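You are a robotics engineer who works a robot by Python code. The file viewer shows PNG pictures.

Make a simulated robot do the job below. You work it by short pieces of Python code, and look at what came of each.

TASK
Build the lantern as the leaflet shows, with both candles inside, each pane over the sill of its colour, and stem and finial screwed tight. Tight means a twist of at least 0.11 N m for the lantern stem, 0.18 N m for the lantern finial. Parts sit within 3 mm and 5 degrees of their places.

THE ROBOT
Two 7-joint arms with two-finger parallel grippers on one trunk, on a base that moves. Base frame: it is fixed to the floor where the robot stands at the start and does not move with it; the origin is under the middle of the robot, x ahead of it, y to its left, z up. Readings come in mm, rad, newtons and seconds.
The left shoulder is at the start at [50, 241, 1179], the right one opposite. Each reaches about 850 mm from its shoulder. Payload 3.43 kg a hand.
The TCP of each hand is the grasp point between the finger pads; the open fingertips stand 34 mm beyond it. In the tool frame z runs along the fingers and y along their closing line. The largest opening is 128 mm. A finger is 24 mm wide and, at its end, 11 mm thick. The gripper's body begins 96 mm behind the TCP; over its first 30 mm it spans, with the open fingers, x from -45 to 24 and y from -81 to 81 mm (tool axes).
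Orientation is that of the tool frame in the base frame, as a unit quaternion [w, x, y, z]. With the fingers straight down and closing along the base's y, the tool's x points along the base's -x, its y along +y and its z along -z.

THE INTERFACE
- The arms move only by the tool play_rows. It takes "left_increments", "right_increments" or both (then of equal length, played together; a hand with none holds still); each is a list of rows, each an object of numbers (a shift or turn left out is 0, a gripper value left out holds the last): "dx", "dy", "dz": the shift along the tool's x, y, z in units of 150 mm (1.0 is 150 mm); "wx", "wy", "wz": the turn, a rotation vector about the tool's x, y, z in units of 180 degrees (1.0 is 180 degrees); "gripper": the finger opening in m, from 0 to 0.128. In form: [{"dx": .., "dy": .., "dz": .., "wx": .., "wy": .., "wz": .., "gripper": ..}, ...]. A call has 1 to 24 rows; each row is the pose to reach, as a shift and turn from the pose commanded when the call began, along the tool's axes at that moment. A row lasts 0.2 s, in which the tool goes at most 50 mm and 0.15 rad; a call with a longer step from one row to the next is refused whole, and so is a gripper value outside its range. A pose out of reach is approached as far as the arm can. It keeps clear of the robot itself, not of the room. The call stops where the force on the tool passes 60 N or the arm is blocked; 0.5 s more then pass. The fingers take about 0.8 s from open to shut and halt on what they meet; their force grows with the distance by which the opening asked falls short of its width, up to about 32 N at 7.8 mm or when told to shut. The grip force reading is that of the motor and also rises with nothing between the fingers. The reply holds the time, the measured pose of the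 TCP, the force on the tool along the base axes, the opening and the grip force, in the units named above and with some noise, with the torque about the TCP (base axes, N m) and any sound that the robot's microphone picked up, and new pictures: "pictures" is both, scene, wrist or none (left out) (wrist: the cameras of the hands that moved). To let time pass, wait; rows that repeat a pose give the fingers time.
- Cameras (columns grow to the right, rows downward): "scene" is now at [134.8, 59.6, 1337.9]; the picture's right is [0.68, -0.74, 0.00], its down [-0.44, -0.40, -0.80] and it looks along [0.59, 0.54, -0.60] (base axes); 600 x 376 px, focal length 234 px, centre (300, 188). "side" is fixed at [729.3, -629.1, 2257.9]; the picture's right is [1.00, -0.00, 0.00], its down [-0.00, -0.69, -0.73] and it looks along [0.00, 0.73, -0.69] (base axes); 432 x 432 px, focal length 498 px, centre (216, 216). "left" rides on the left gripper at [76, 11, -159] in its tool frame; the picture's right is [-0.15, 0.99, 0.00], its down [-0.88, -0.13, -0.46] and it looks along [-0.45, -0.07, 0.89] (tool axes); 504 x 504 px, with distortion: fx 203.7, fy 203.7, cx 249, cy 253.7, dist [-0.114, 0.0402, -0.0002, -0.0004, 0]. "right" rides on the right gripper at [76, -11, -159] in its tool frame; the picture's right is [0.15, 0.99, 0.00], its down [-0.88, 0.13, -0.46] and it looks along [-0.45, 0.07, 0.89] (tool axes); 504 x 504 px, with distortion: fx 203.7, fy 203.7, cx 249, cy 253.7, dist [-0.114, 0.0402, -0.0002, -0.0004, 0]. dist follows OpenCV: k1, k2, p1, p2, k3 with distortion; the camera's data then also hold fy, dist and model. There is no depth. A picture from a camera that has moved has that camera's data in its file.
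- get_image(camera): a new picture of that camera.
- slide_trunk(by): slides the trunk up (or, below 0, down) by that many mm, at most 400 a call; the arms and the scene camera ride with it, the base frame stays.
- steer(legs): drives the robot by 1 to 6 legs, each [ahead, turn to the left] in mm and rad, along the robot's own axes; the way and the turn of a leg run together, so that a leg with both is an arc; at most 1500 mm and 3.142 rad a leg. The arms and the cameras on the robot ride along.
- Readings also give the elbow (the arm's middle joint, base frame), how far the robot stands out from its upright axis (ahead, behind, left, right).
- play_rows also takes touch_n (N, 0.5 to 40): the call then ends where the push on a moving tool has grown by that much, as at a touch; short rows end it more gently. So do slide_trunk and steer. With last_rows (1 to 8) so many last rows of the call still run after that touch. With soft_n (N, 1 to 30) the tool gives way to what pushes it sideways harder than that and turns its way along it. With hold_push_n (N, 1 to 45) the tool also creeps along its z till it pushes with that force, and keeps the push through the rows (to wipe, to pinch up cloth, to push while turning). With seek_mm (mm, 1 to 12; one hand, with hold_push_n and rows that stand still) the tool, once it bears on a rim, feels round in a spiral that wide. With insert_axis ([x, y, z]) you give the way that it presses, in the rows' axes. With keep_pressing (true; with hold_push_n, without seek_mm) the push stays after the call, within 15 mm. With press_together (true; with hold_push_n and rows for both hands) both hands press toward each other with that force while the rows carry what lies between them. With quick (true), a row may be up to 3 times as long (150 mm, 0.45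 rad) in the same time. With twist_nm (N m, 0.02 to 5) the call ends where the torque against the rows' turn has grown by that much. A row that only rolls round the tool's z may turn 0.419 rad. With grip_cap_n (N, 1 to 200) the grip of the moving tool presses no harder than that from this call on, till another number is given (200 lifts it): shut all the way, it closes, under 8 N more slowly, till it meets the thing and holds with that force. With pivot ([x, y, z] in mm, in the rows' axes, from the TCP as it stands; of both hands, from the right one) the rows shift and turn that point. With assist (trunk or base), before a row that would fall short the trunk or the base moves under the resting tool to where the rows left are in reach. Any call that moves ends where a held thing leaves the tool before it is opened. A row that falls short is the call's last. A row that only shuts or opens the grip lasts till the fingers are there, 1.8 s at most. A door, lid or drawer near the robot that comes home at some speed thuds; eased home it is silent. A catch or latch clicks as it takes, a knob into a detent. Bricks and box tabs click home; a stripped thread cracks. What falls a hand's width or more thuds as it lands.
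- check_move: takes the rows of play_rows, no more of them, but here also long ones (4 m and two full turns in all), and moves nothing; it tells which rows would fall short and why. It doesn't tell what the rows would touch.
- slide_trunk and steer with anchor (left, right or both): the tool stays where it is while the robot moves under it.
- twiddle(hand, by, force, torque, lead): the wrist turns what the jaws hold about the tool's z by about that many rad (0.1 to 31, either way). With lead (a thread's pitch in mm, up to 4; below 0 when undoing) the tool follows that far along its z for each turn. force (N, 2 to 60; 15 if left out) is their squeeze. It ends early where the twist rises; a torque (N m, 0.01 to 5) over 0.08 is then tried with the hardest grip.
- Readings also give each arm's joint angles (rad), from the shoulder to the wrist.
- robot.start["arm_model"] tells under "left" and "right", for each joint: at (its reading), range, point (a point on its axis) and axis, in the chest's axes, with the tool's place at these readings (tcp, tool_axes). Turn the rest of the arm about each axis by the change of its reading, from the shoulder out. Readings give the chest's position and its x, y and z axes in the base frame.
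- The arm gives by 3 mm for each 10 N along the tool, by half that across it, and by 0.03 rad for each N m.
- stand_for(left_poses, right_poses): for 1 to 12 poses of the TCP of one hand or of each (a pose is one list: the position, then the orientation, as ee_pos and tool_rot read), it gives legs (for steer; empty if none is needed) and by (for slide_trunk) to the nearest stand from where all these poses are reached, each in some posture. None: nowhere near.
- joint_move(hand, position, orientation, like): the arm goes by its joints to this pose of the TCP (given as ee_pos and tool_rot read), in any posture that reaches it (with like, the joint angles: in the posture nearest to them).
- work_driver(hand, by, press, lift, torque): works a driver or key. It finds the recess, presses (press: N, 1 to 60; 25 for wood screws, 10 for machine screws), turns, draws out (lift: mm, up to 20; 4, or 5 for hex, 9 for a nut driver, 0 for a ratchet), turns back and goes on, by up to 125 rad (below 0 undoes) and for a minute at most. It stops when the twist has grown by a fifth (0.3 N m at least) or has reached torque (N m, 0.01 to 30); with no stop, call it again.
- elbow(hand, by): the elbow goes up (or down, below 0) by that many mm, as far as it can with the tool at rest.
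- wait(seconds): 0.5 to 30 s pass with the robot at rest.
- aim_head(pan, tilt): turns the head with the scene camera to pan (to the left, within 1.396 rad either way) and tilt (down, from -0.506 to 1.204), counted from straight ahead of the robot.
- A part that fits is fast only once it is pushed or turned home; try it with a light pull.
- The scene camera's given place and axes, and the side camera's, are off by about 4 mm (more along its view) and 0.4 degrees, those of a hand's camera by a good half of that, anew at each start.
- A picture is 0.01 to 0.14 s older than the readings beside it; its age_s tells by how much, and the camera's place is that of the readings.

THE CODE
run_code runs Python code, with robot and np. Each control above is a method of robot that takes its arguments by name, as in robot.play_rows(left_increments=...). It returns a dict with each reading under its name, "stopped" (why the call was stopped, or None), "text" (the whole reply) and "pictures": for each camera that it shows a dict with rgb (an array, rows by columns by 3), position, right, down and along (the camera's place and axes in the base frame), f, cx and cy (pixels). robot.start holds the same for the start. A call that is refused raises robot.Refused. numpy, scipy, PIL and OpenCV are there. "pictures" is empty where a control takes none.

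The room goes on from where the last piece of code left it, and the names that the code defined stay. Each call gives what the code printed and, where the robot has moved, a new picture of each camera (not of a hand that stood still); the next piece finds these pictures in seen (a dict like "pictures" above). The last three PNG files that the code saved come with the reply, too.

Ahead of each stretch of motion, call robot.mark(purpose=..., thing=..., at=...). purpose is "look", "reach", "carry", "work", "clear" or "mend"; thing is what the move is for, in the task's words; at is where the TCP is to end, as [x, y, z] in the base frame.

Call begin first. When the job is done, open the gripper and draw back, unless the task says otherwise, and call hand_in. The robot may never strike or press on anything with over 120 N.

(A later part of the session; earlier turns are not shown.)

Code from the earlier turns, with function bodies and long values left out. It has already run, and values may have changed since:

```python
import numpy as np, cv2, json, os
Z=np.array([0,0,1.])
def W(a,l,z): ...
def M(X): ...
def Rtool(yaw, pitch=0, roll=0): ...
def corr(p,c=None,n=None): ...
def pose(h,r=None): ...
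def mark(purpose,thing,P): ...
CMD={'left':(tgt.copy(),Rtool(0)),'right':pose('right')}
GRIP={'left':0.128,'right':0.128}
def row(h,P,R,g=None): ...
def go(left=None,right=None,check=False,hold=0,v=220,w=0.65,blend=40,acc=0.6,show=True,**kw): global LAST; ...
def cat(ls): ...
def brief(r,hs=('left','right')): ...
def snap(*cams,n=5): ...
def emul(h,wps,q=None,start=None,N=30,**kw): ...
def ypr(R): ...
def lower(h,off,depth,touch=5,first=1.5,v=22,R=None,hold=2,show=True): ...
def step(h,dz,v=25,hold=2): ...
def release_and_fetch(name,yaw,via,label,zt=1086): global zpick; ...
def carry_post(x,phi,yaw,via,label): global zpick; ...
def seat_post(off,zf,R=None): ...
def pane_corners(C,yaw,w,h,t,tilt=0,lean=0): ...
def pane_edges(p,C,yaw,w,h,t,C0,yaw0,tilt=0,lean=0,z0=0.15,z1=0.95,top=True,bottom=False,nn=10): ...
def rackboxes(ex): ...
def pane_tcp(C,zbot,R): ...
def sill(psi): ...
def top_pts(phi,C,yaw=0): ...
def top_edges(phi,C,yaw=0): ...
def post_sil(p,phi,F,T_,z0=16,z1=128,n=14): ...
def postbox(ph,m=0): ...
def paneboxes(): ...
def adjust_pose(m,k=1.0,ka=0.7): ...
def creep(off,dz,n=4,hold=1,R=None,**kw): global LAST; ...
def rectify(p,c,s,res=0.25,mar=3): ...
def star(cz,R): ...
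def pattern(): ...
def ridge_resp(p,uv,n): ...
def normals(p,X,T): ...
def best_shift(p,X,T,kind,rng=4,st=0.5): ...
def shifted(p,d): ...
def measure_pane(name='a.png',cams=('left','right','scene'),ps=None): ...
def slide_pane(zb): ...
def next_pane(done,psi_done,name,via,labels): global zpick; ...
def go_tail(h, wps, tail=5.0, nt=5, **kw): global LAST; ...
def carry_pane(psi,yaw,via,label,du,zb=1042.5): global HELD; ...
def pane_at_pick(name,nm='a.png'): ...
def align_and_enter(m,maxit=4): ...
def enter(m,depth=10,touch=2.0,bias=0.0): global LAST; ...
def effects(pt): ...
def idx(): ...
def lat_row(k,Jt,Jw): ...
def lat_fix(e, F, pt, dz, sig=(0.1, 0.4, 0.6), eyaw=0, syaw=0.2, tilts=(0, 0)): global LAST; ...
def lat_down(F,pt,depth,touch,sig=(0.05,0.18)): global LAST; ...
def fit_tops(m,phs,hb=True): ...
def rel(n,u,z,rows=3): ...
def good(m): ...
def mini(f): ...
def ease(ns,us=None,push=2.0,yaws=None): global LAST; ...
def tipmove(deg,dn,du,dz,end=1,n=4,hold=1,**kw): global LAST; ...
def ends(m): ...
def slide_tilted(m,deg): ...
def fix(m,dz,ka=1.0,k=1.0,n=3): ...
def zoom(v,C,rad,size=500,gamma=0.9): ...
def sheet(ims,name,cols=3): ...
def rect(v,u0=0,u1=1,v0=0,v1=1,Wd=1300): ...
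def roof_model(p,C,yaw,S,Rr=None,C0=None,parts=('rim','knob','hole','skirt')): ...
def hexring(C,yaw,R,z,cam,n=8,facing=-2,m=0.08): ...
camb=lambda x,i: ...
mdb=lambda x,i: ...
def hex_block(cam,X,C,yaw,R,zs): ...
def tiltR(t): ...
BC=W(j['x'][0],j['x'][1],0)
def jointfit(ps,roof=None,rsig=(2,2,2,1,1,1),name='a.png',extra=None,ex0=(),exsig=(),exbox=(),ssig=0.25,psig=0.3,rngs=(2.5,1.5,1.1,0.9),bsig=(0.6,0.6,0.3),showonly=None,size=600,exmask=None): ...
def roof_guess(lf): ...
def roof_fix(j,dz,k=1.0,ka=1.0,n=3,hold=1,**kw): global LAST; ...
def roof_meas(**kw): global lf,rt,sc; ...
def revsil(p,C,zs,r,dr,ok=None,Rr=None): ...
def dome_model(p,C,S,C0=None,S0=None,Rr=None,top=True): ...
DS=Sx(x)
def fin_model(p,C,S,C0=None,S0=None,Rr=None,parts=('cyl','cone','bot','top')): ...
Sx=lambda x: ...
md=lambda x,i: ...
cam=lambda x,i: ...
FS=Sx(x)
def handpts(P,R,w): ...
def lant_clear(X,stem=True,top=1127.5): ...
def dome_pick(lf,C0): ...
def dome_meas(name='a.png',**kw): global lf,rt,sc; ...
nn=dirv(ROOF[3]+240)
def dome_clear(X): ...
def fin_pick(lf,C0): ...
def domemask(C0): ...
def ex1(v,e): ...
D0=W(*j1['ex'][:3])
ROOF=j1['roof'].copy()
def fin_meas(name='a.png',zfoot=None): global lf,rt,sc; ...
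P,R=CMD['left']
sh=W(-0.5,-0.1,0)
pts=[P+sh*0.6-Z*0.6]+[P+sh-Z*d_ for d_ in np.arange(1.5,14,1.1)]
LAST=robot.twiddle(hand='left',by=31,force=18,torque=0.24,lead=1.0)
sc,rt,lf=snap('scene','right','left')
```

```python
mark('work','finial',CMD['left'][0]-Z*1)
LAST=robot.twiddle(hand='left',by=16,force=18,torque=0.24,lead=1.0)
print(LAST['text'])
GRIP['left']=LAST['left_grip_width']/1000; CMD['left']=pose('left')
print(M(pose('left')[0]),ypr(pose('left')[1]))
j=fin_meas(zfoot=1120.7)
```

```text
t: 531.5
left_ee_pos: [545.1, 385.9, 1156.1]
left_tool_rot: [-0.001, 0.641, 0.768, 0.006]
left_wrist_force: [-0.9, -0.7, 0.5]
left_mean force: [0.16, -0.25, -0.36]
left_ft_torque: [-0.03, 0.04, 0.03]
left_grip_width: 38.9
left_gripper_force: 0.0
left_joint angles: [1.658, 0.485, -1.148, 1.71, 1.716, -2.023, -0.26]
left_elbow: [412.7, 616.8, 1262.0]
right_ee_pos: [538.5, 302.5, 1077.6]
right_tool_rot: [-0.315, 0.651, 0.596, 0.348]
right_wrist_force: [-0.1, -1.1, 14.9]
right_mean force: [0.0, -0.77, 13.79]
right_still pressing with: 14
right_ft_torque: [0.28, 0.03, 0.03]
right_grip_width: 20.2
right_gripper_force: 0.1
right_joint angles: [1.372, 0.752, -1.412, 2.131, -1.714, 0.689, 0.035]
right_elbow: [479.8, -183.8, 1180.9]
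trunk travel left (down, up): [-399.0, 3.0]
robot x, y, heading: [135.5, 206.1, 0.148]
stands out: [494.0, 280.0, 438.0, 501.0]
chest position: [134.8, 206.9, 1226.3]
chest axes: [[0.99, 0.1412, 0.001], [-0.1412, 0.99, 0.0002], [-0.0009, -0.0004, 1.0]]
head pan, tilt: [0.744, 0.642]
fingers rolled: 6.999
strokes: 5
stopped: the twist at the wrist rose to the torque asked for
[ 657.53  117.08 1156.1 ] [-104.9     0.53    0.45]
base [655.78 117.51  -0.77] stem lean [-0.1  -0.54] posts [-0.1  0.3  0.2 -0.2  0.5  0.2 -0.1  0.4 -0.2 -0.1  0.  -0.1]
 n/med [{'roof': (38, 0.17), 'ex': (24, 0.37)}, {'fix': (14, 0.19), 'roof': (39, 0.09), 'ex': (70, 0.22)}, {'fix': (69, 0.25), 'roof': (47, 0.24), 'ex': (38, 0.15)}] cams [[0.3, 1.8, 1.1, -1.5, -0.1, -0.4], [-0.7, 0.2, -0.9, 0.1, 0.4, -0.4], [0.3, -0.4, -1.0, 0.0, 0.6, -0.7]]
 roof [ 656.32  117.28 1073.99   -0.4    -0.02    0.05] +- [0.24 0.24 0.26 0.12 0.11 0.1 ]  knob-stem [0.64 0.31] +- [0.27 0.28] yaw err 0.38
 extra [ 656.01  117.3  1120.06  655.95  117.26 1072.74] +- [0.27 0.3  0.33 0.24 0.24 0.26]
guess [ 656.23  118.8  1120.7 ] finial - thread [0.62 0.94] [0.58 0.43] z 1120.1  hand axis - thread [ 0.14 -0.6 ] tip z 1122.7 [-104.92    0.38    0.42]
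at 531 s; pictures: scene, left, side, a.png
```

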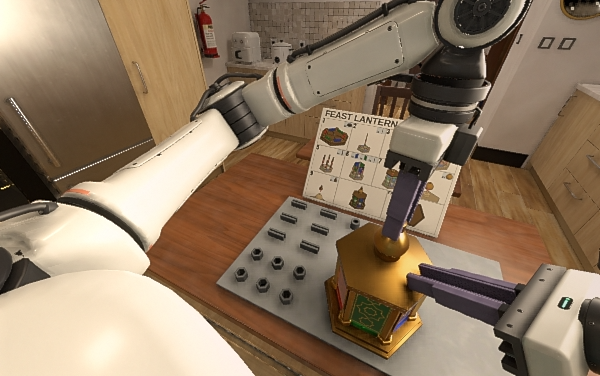

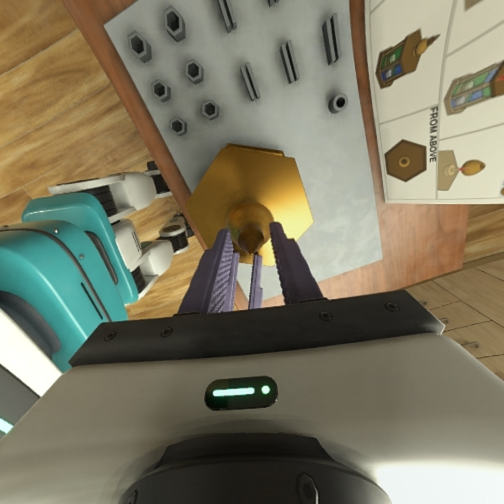

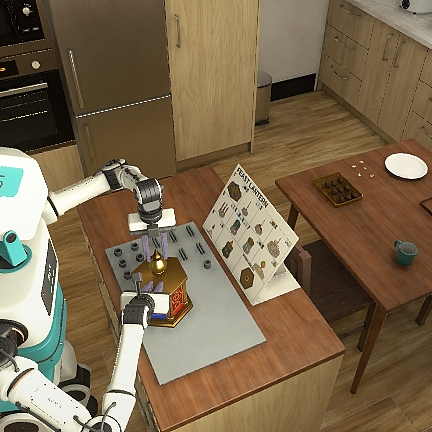

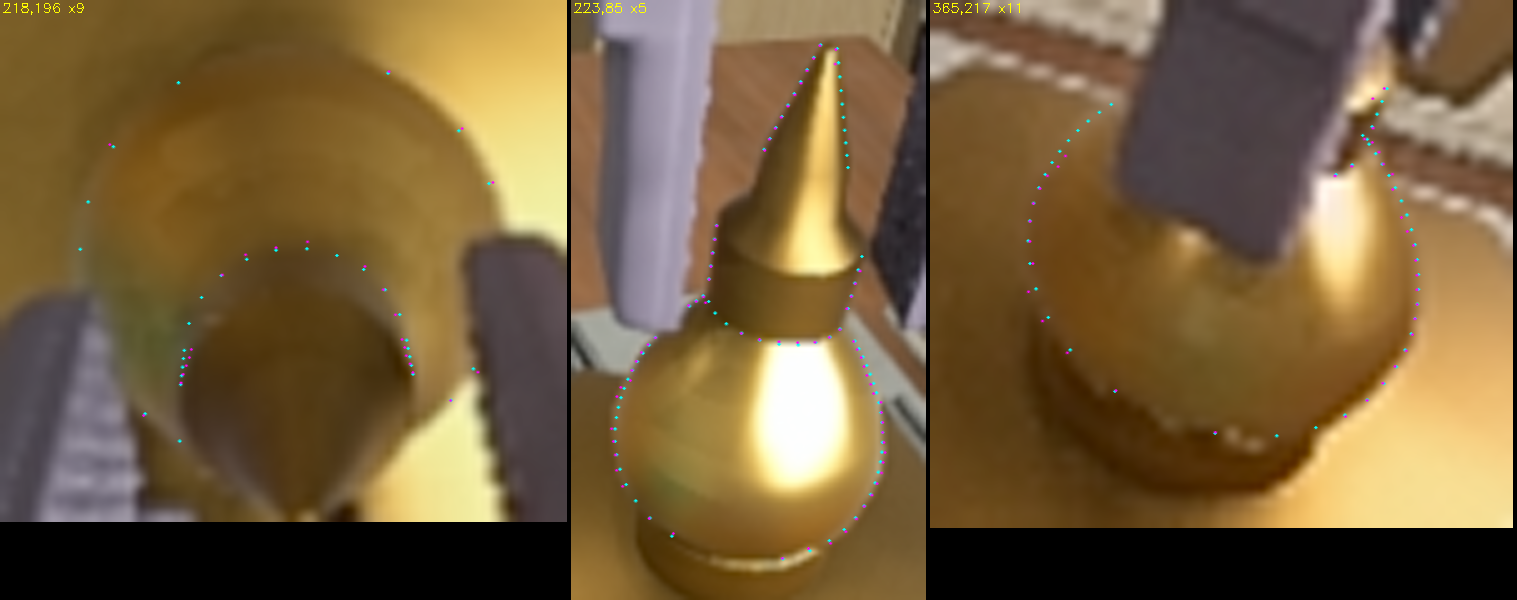

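```python
P,R=pose('left'); CMD['left']=(P,R)
ex_=R[:,0]*[1,1,0]
lw=[(P+ex_*45+Z*8,R,0.045),(W(640,290,1185),Rtool(-92,-12),0.08)]
Pq,Rq=pose('right')[0],CMD['right'][1]
CMD['right']=(Pq-Z*5,Rq)
rw=[(Pq+Z*16+nn*4,Rq,0.02),(BC+nn*200+Z*1125,Rq,0.08)]
o=emul('left',lw,N=10,blend=[15]); print([(round(a[3],1),round(a[0][5],2)) for a in o],o[-1][1])
o=emul('right',rw,N=10,blend=[8]); print([(round(a[3],1),round(a[0][3],2)) for a in o],o[-1][1])
r=go(left=lw,right=rw,check=True,v=120,blend=[10])
```

```text
[(np.float64(0.0), np.float64(-2.01)), (np.float64(0.0), np.float64(-2.01)), (np.float64(0.0), np.float64(-2.01)), (np.float64(0.0), np.float64(-2.01)), (np.float64(0.0), np.float64(-1.99)), (np.float64(0.0), np.float64(-1.98)), (np.float64(0.0), np.float64(-1.96)), (np.float64(0.0), np.float64(-1.95)), (np.float64(0.0), np.float64(-1.95)), (np.float64(0.0), np.float64(-1.95))] [ 543.99  568.5  1247.95]
[(np.float64(0.0), np.float64(2.13)), (np.float64(0.0), np.float64(2.13)), (np.float64(0.0), np.float64(2.14)), (np.float64(0.0), np.float64(2.17)), (np.float64(0.0), np.float64(2.21)), (np.float64(0.0), np.float64(2.24)), (np.float64(0.0), np.float64(2.26)), (np.float64(0.0), np.float64(2.27)), (np.float64(0.0), np.float64(2.27)), (np.float64(0.0), np.float64(2.28))] [ 237.6  -421.34 1209.11]
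check 11 rows: every row is in reach
at 531 s; pictures: scene, side
```

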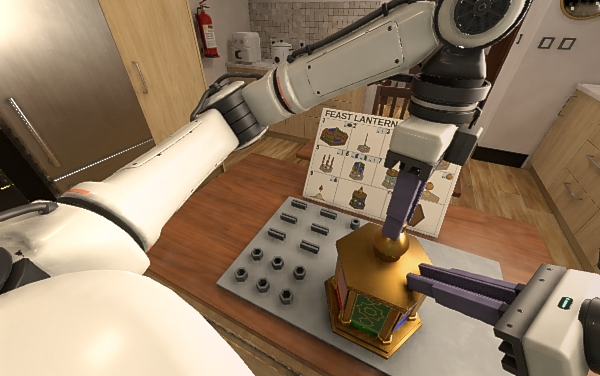

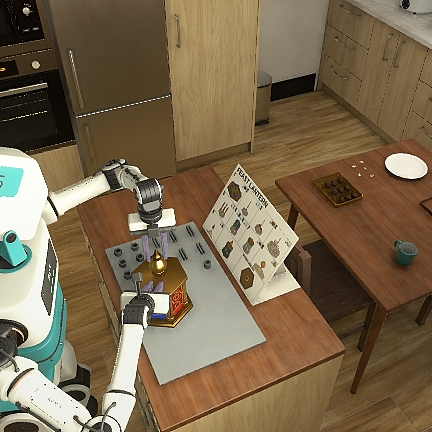

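```python
lw=[(P+ex_*45+Z*6,R,0.045),(W(640,290,1185),Rtool(-92,-18),0.08)]
mark('clear','lantern',lw[-1][0])
go(left=lw,right=rw,v=120,blend=[10],hold=1)
sc,rt,lf,sd=snap('scene','right','left','side')
sheet([zoom(corr(p),BC+Z*1020,160,600) for p in (lf,rt,sc,sd)],'b.png',cols=2)
F0=W(656,117.2,1120.2)
def ex(v,e):
    return cat([dome_model(v,W(*e[3:6]),DS,D0,top=False),fin_model(v,W(*e[:3]),FS,F0,parts=('cyl','cone','bot'))])
j=jointfit([lf,rt,sc],roof=ROOF,rsig=(1.5,1.5,1.5,1,0.7,0.7),ssig=0.15,bsig=(1,1,0.6),extra=ex,ex0=list(M(F0))+list(M(D0)),exsig=(2,2,2,2,2,2),exmask=domemask(D0),name='a.png',size=600)
```

```text
t 534.1 stopped: None
  left [ 642.93  290.39 1185.6 ] ypr [-92.43 -17.93   0.04] w 79.8 gf 0.1 F [ 0.15 -0.62 -0.8 ] T [ 0.02  0.   -0.04] q [ 1.78  1.26 -1.17  2.    2.06 -1.79 -0.42]
  right [ 556.69  -55.18 1123.1 ] ypr [-120.48   54.58    0.01] w 80.5 gf 0.1 F [-0.63  0.07  0.  ] T [-0.    0.01  0.  ] q [ 1.38  1.16 -1.24  2.28 -1.27  0.81 -0.3 ]
base [656.   117.69  -1.37] stem lean [-0.1  -0.54] posts [-0.   0.3  0.3 -0.2  0.6  0.1 -0.2  0.3 -0.4  0.2 -0.1 -0. ]
 n/med [{'fix': (52, 0.22), 'roof': (48, 0.19), 'ex': (63, 0.1)}, {'fix': (58, 0.23), 'roof': (42, 0.18), 'ex': (81, 0.24)}, {'fix': (65, 0.22), 'roof': (59, 0.14), 'ex': (76, 0.15)}] cams [[0.5, 0.3, 0.5, 0.2, 0.7, -0.1], [-0.9, 1.1, -0.1, 0.1, -0.5, -1.2], [-0.2, -1.2, -0.5, -0.8, 1.2, -0.5]]
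 roof [ 656.65  117.52 1074.09   -0.38   -0.03    0.11] +- [0.49 0.48 0.31 0.15 0.12 0.13]  knob-stem [0.76 0.37] +- [0.25 0.23] yaw err 0.99
 extra [ 656.09  117.42 1120.5   656.25  117.63 1072.86] +- [0.5  0.49 0.35 0.49 0.49 0.34]
at 534 s; pictures: scene, right, left, side, b.png, a.png
```

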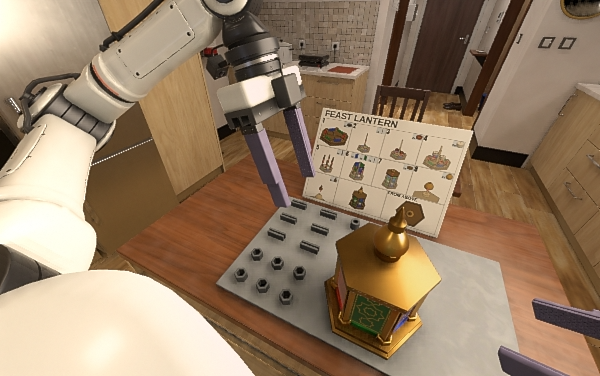

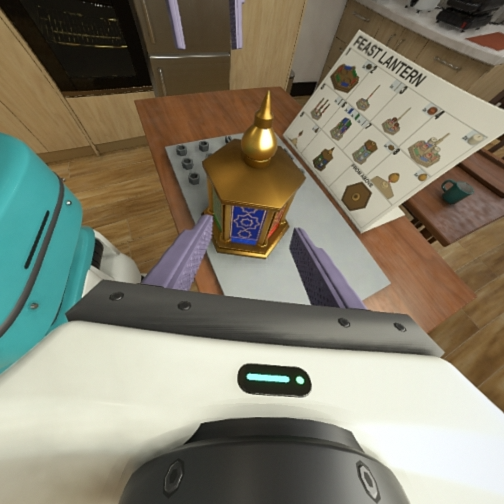

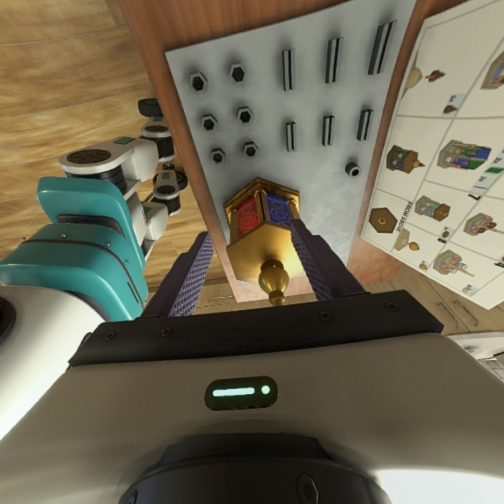

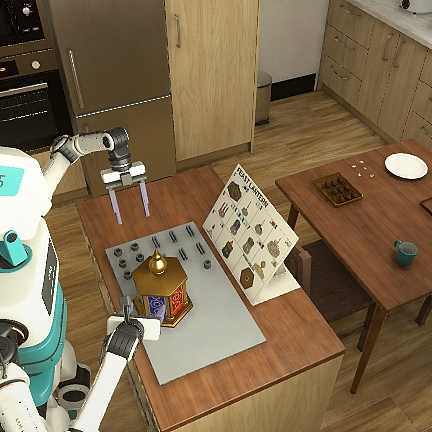

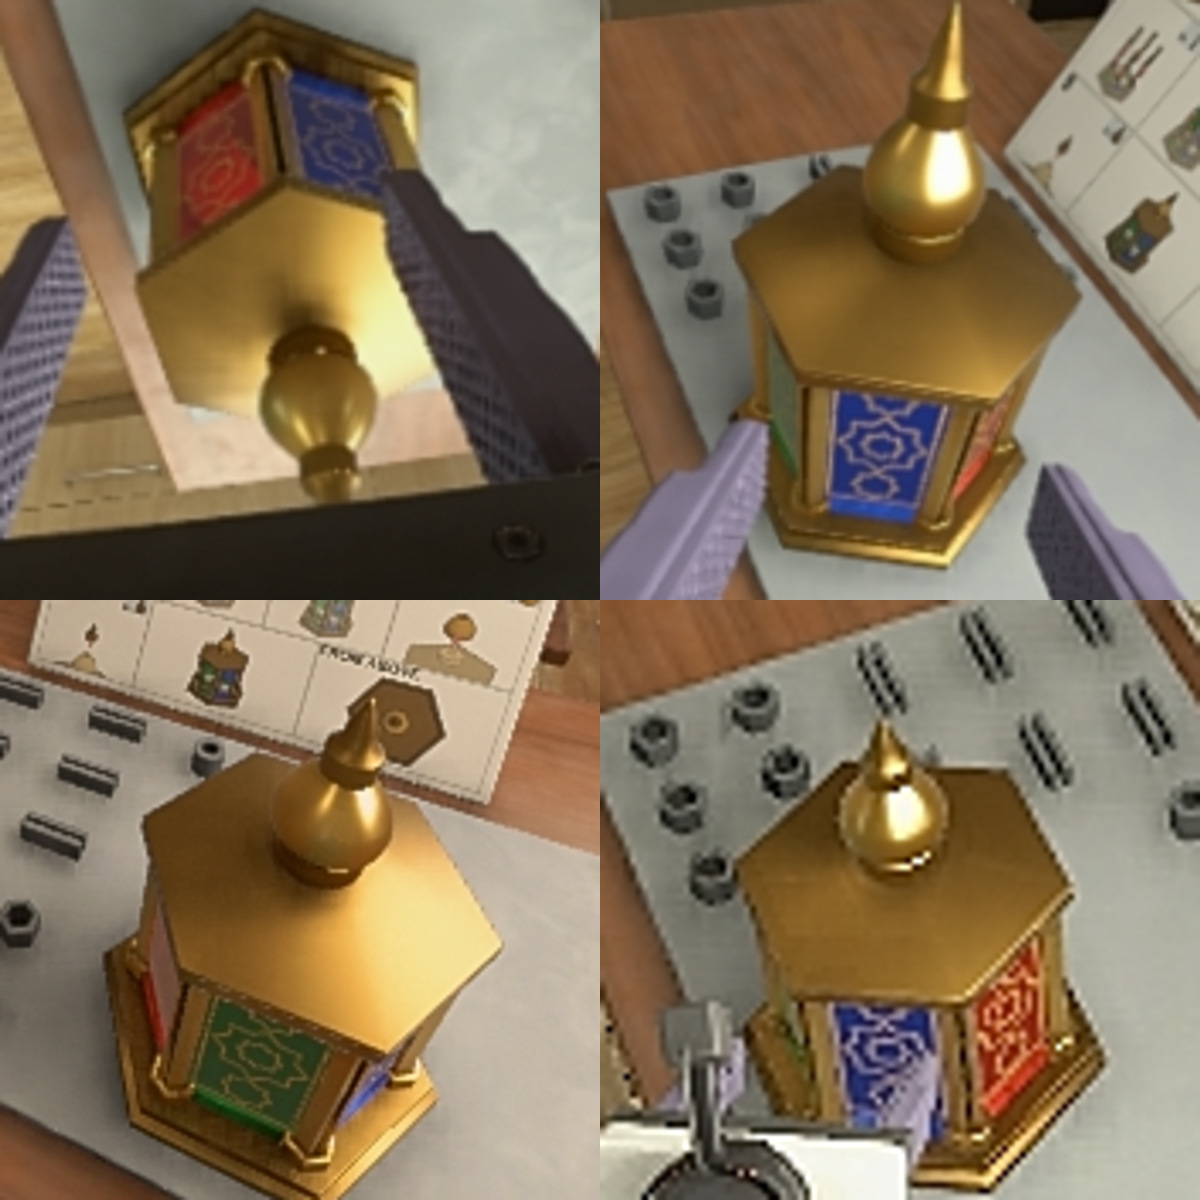

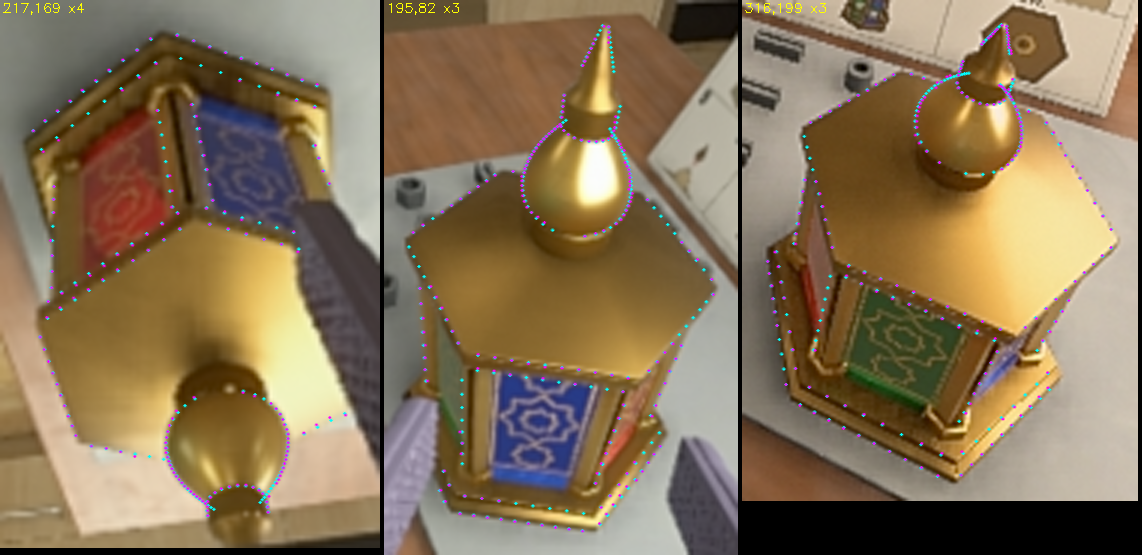

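Request:
hand_in()

```text
Handed in.
```

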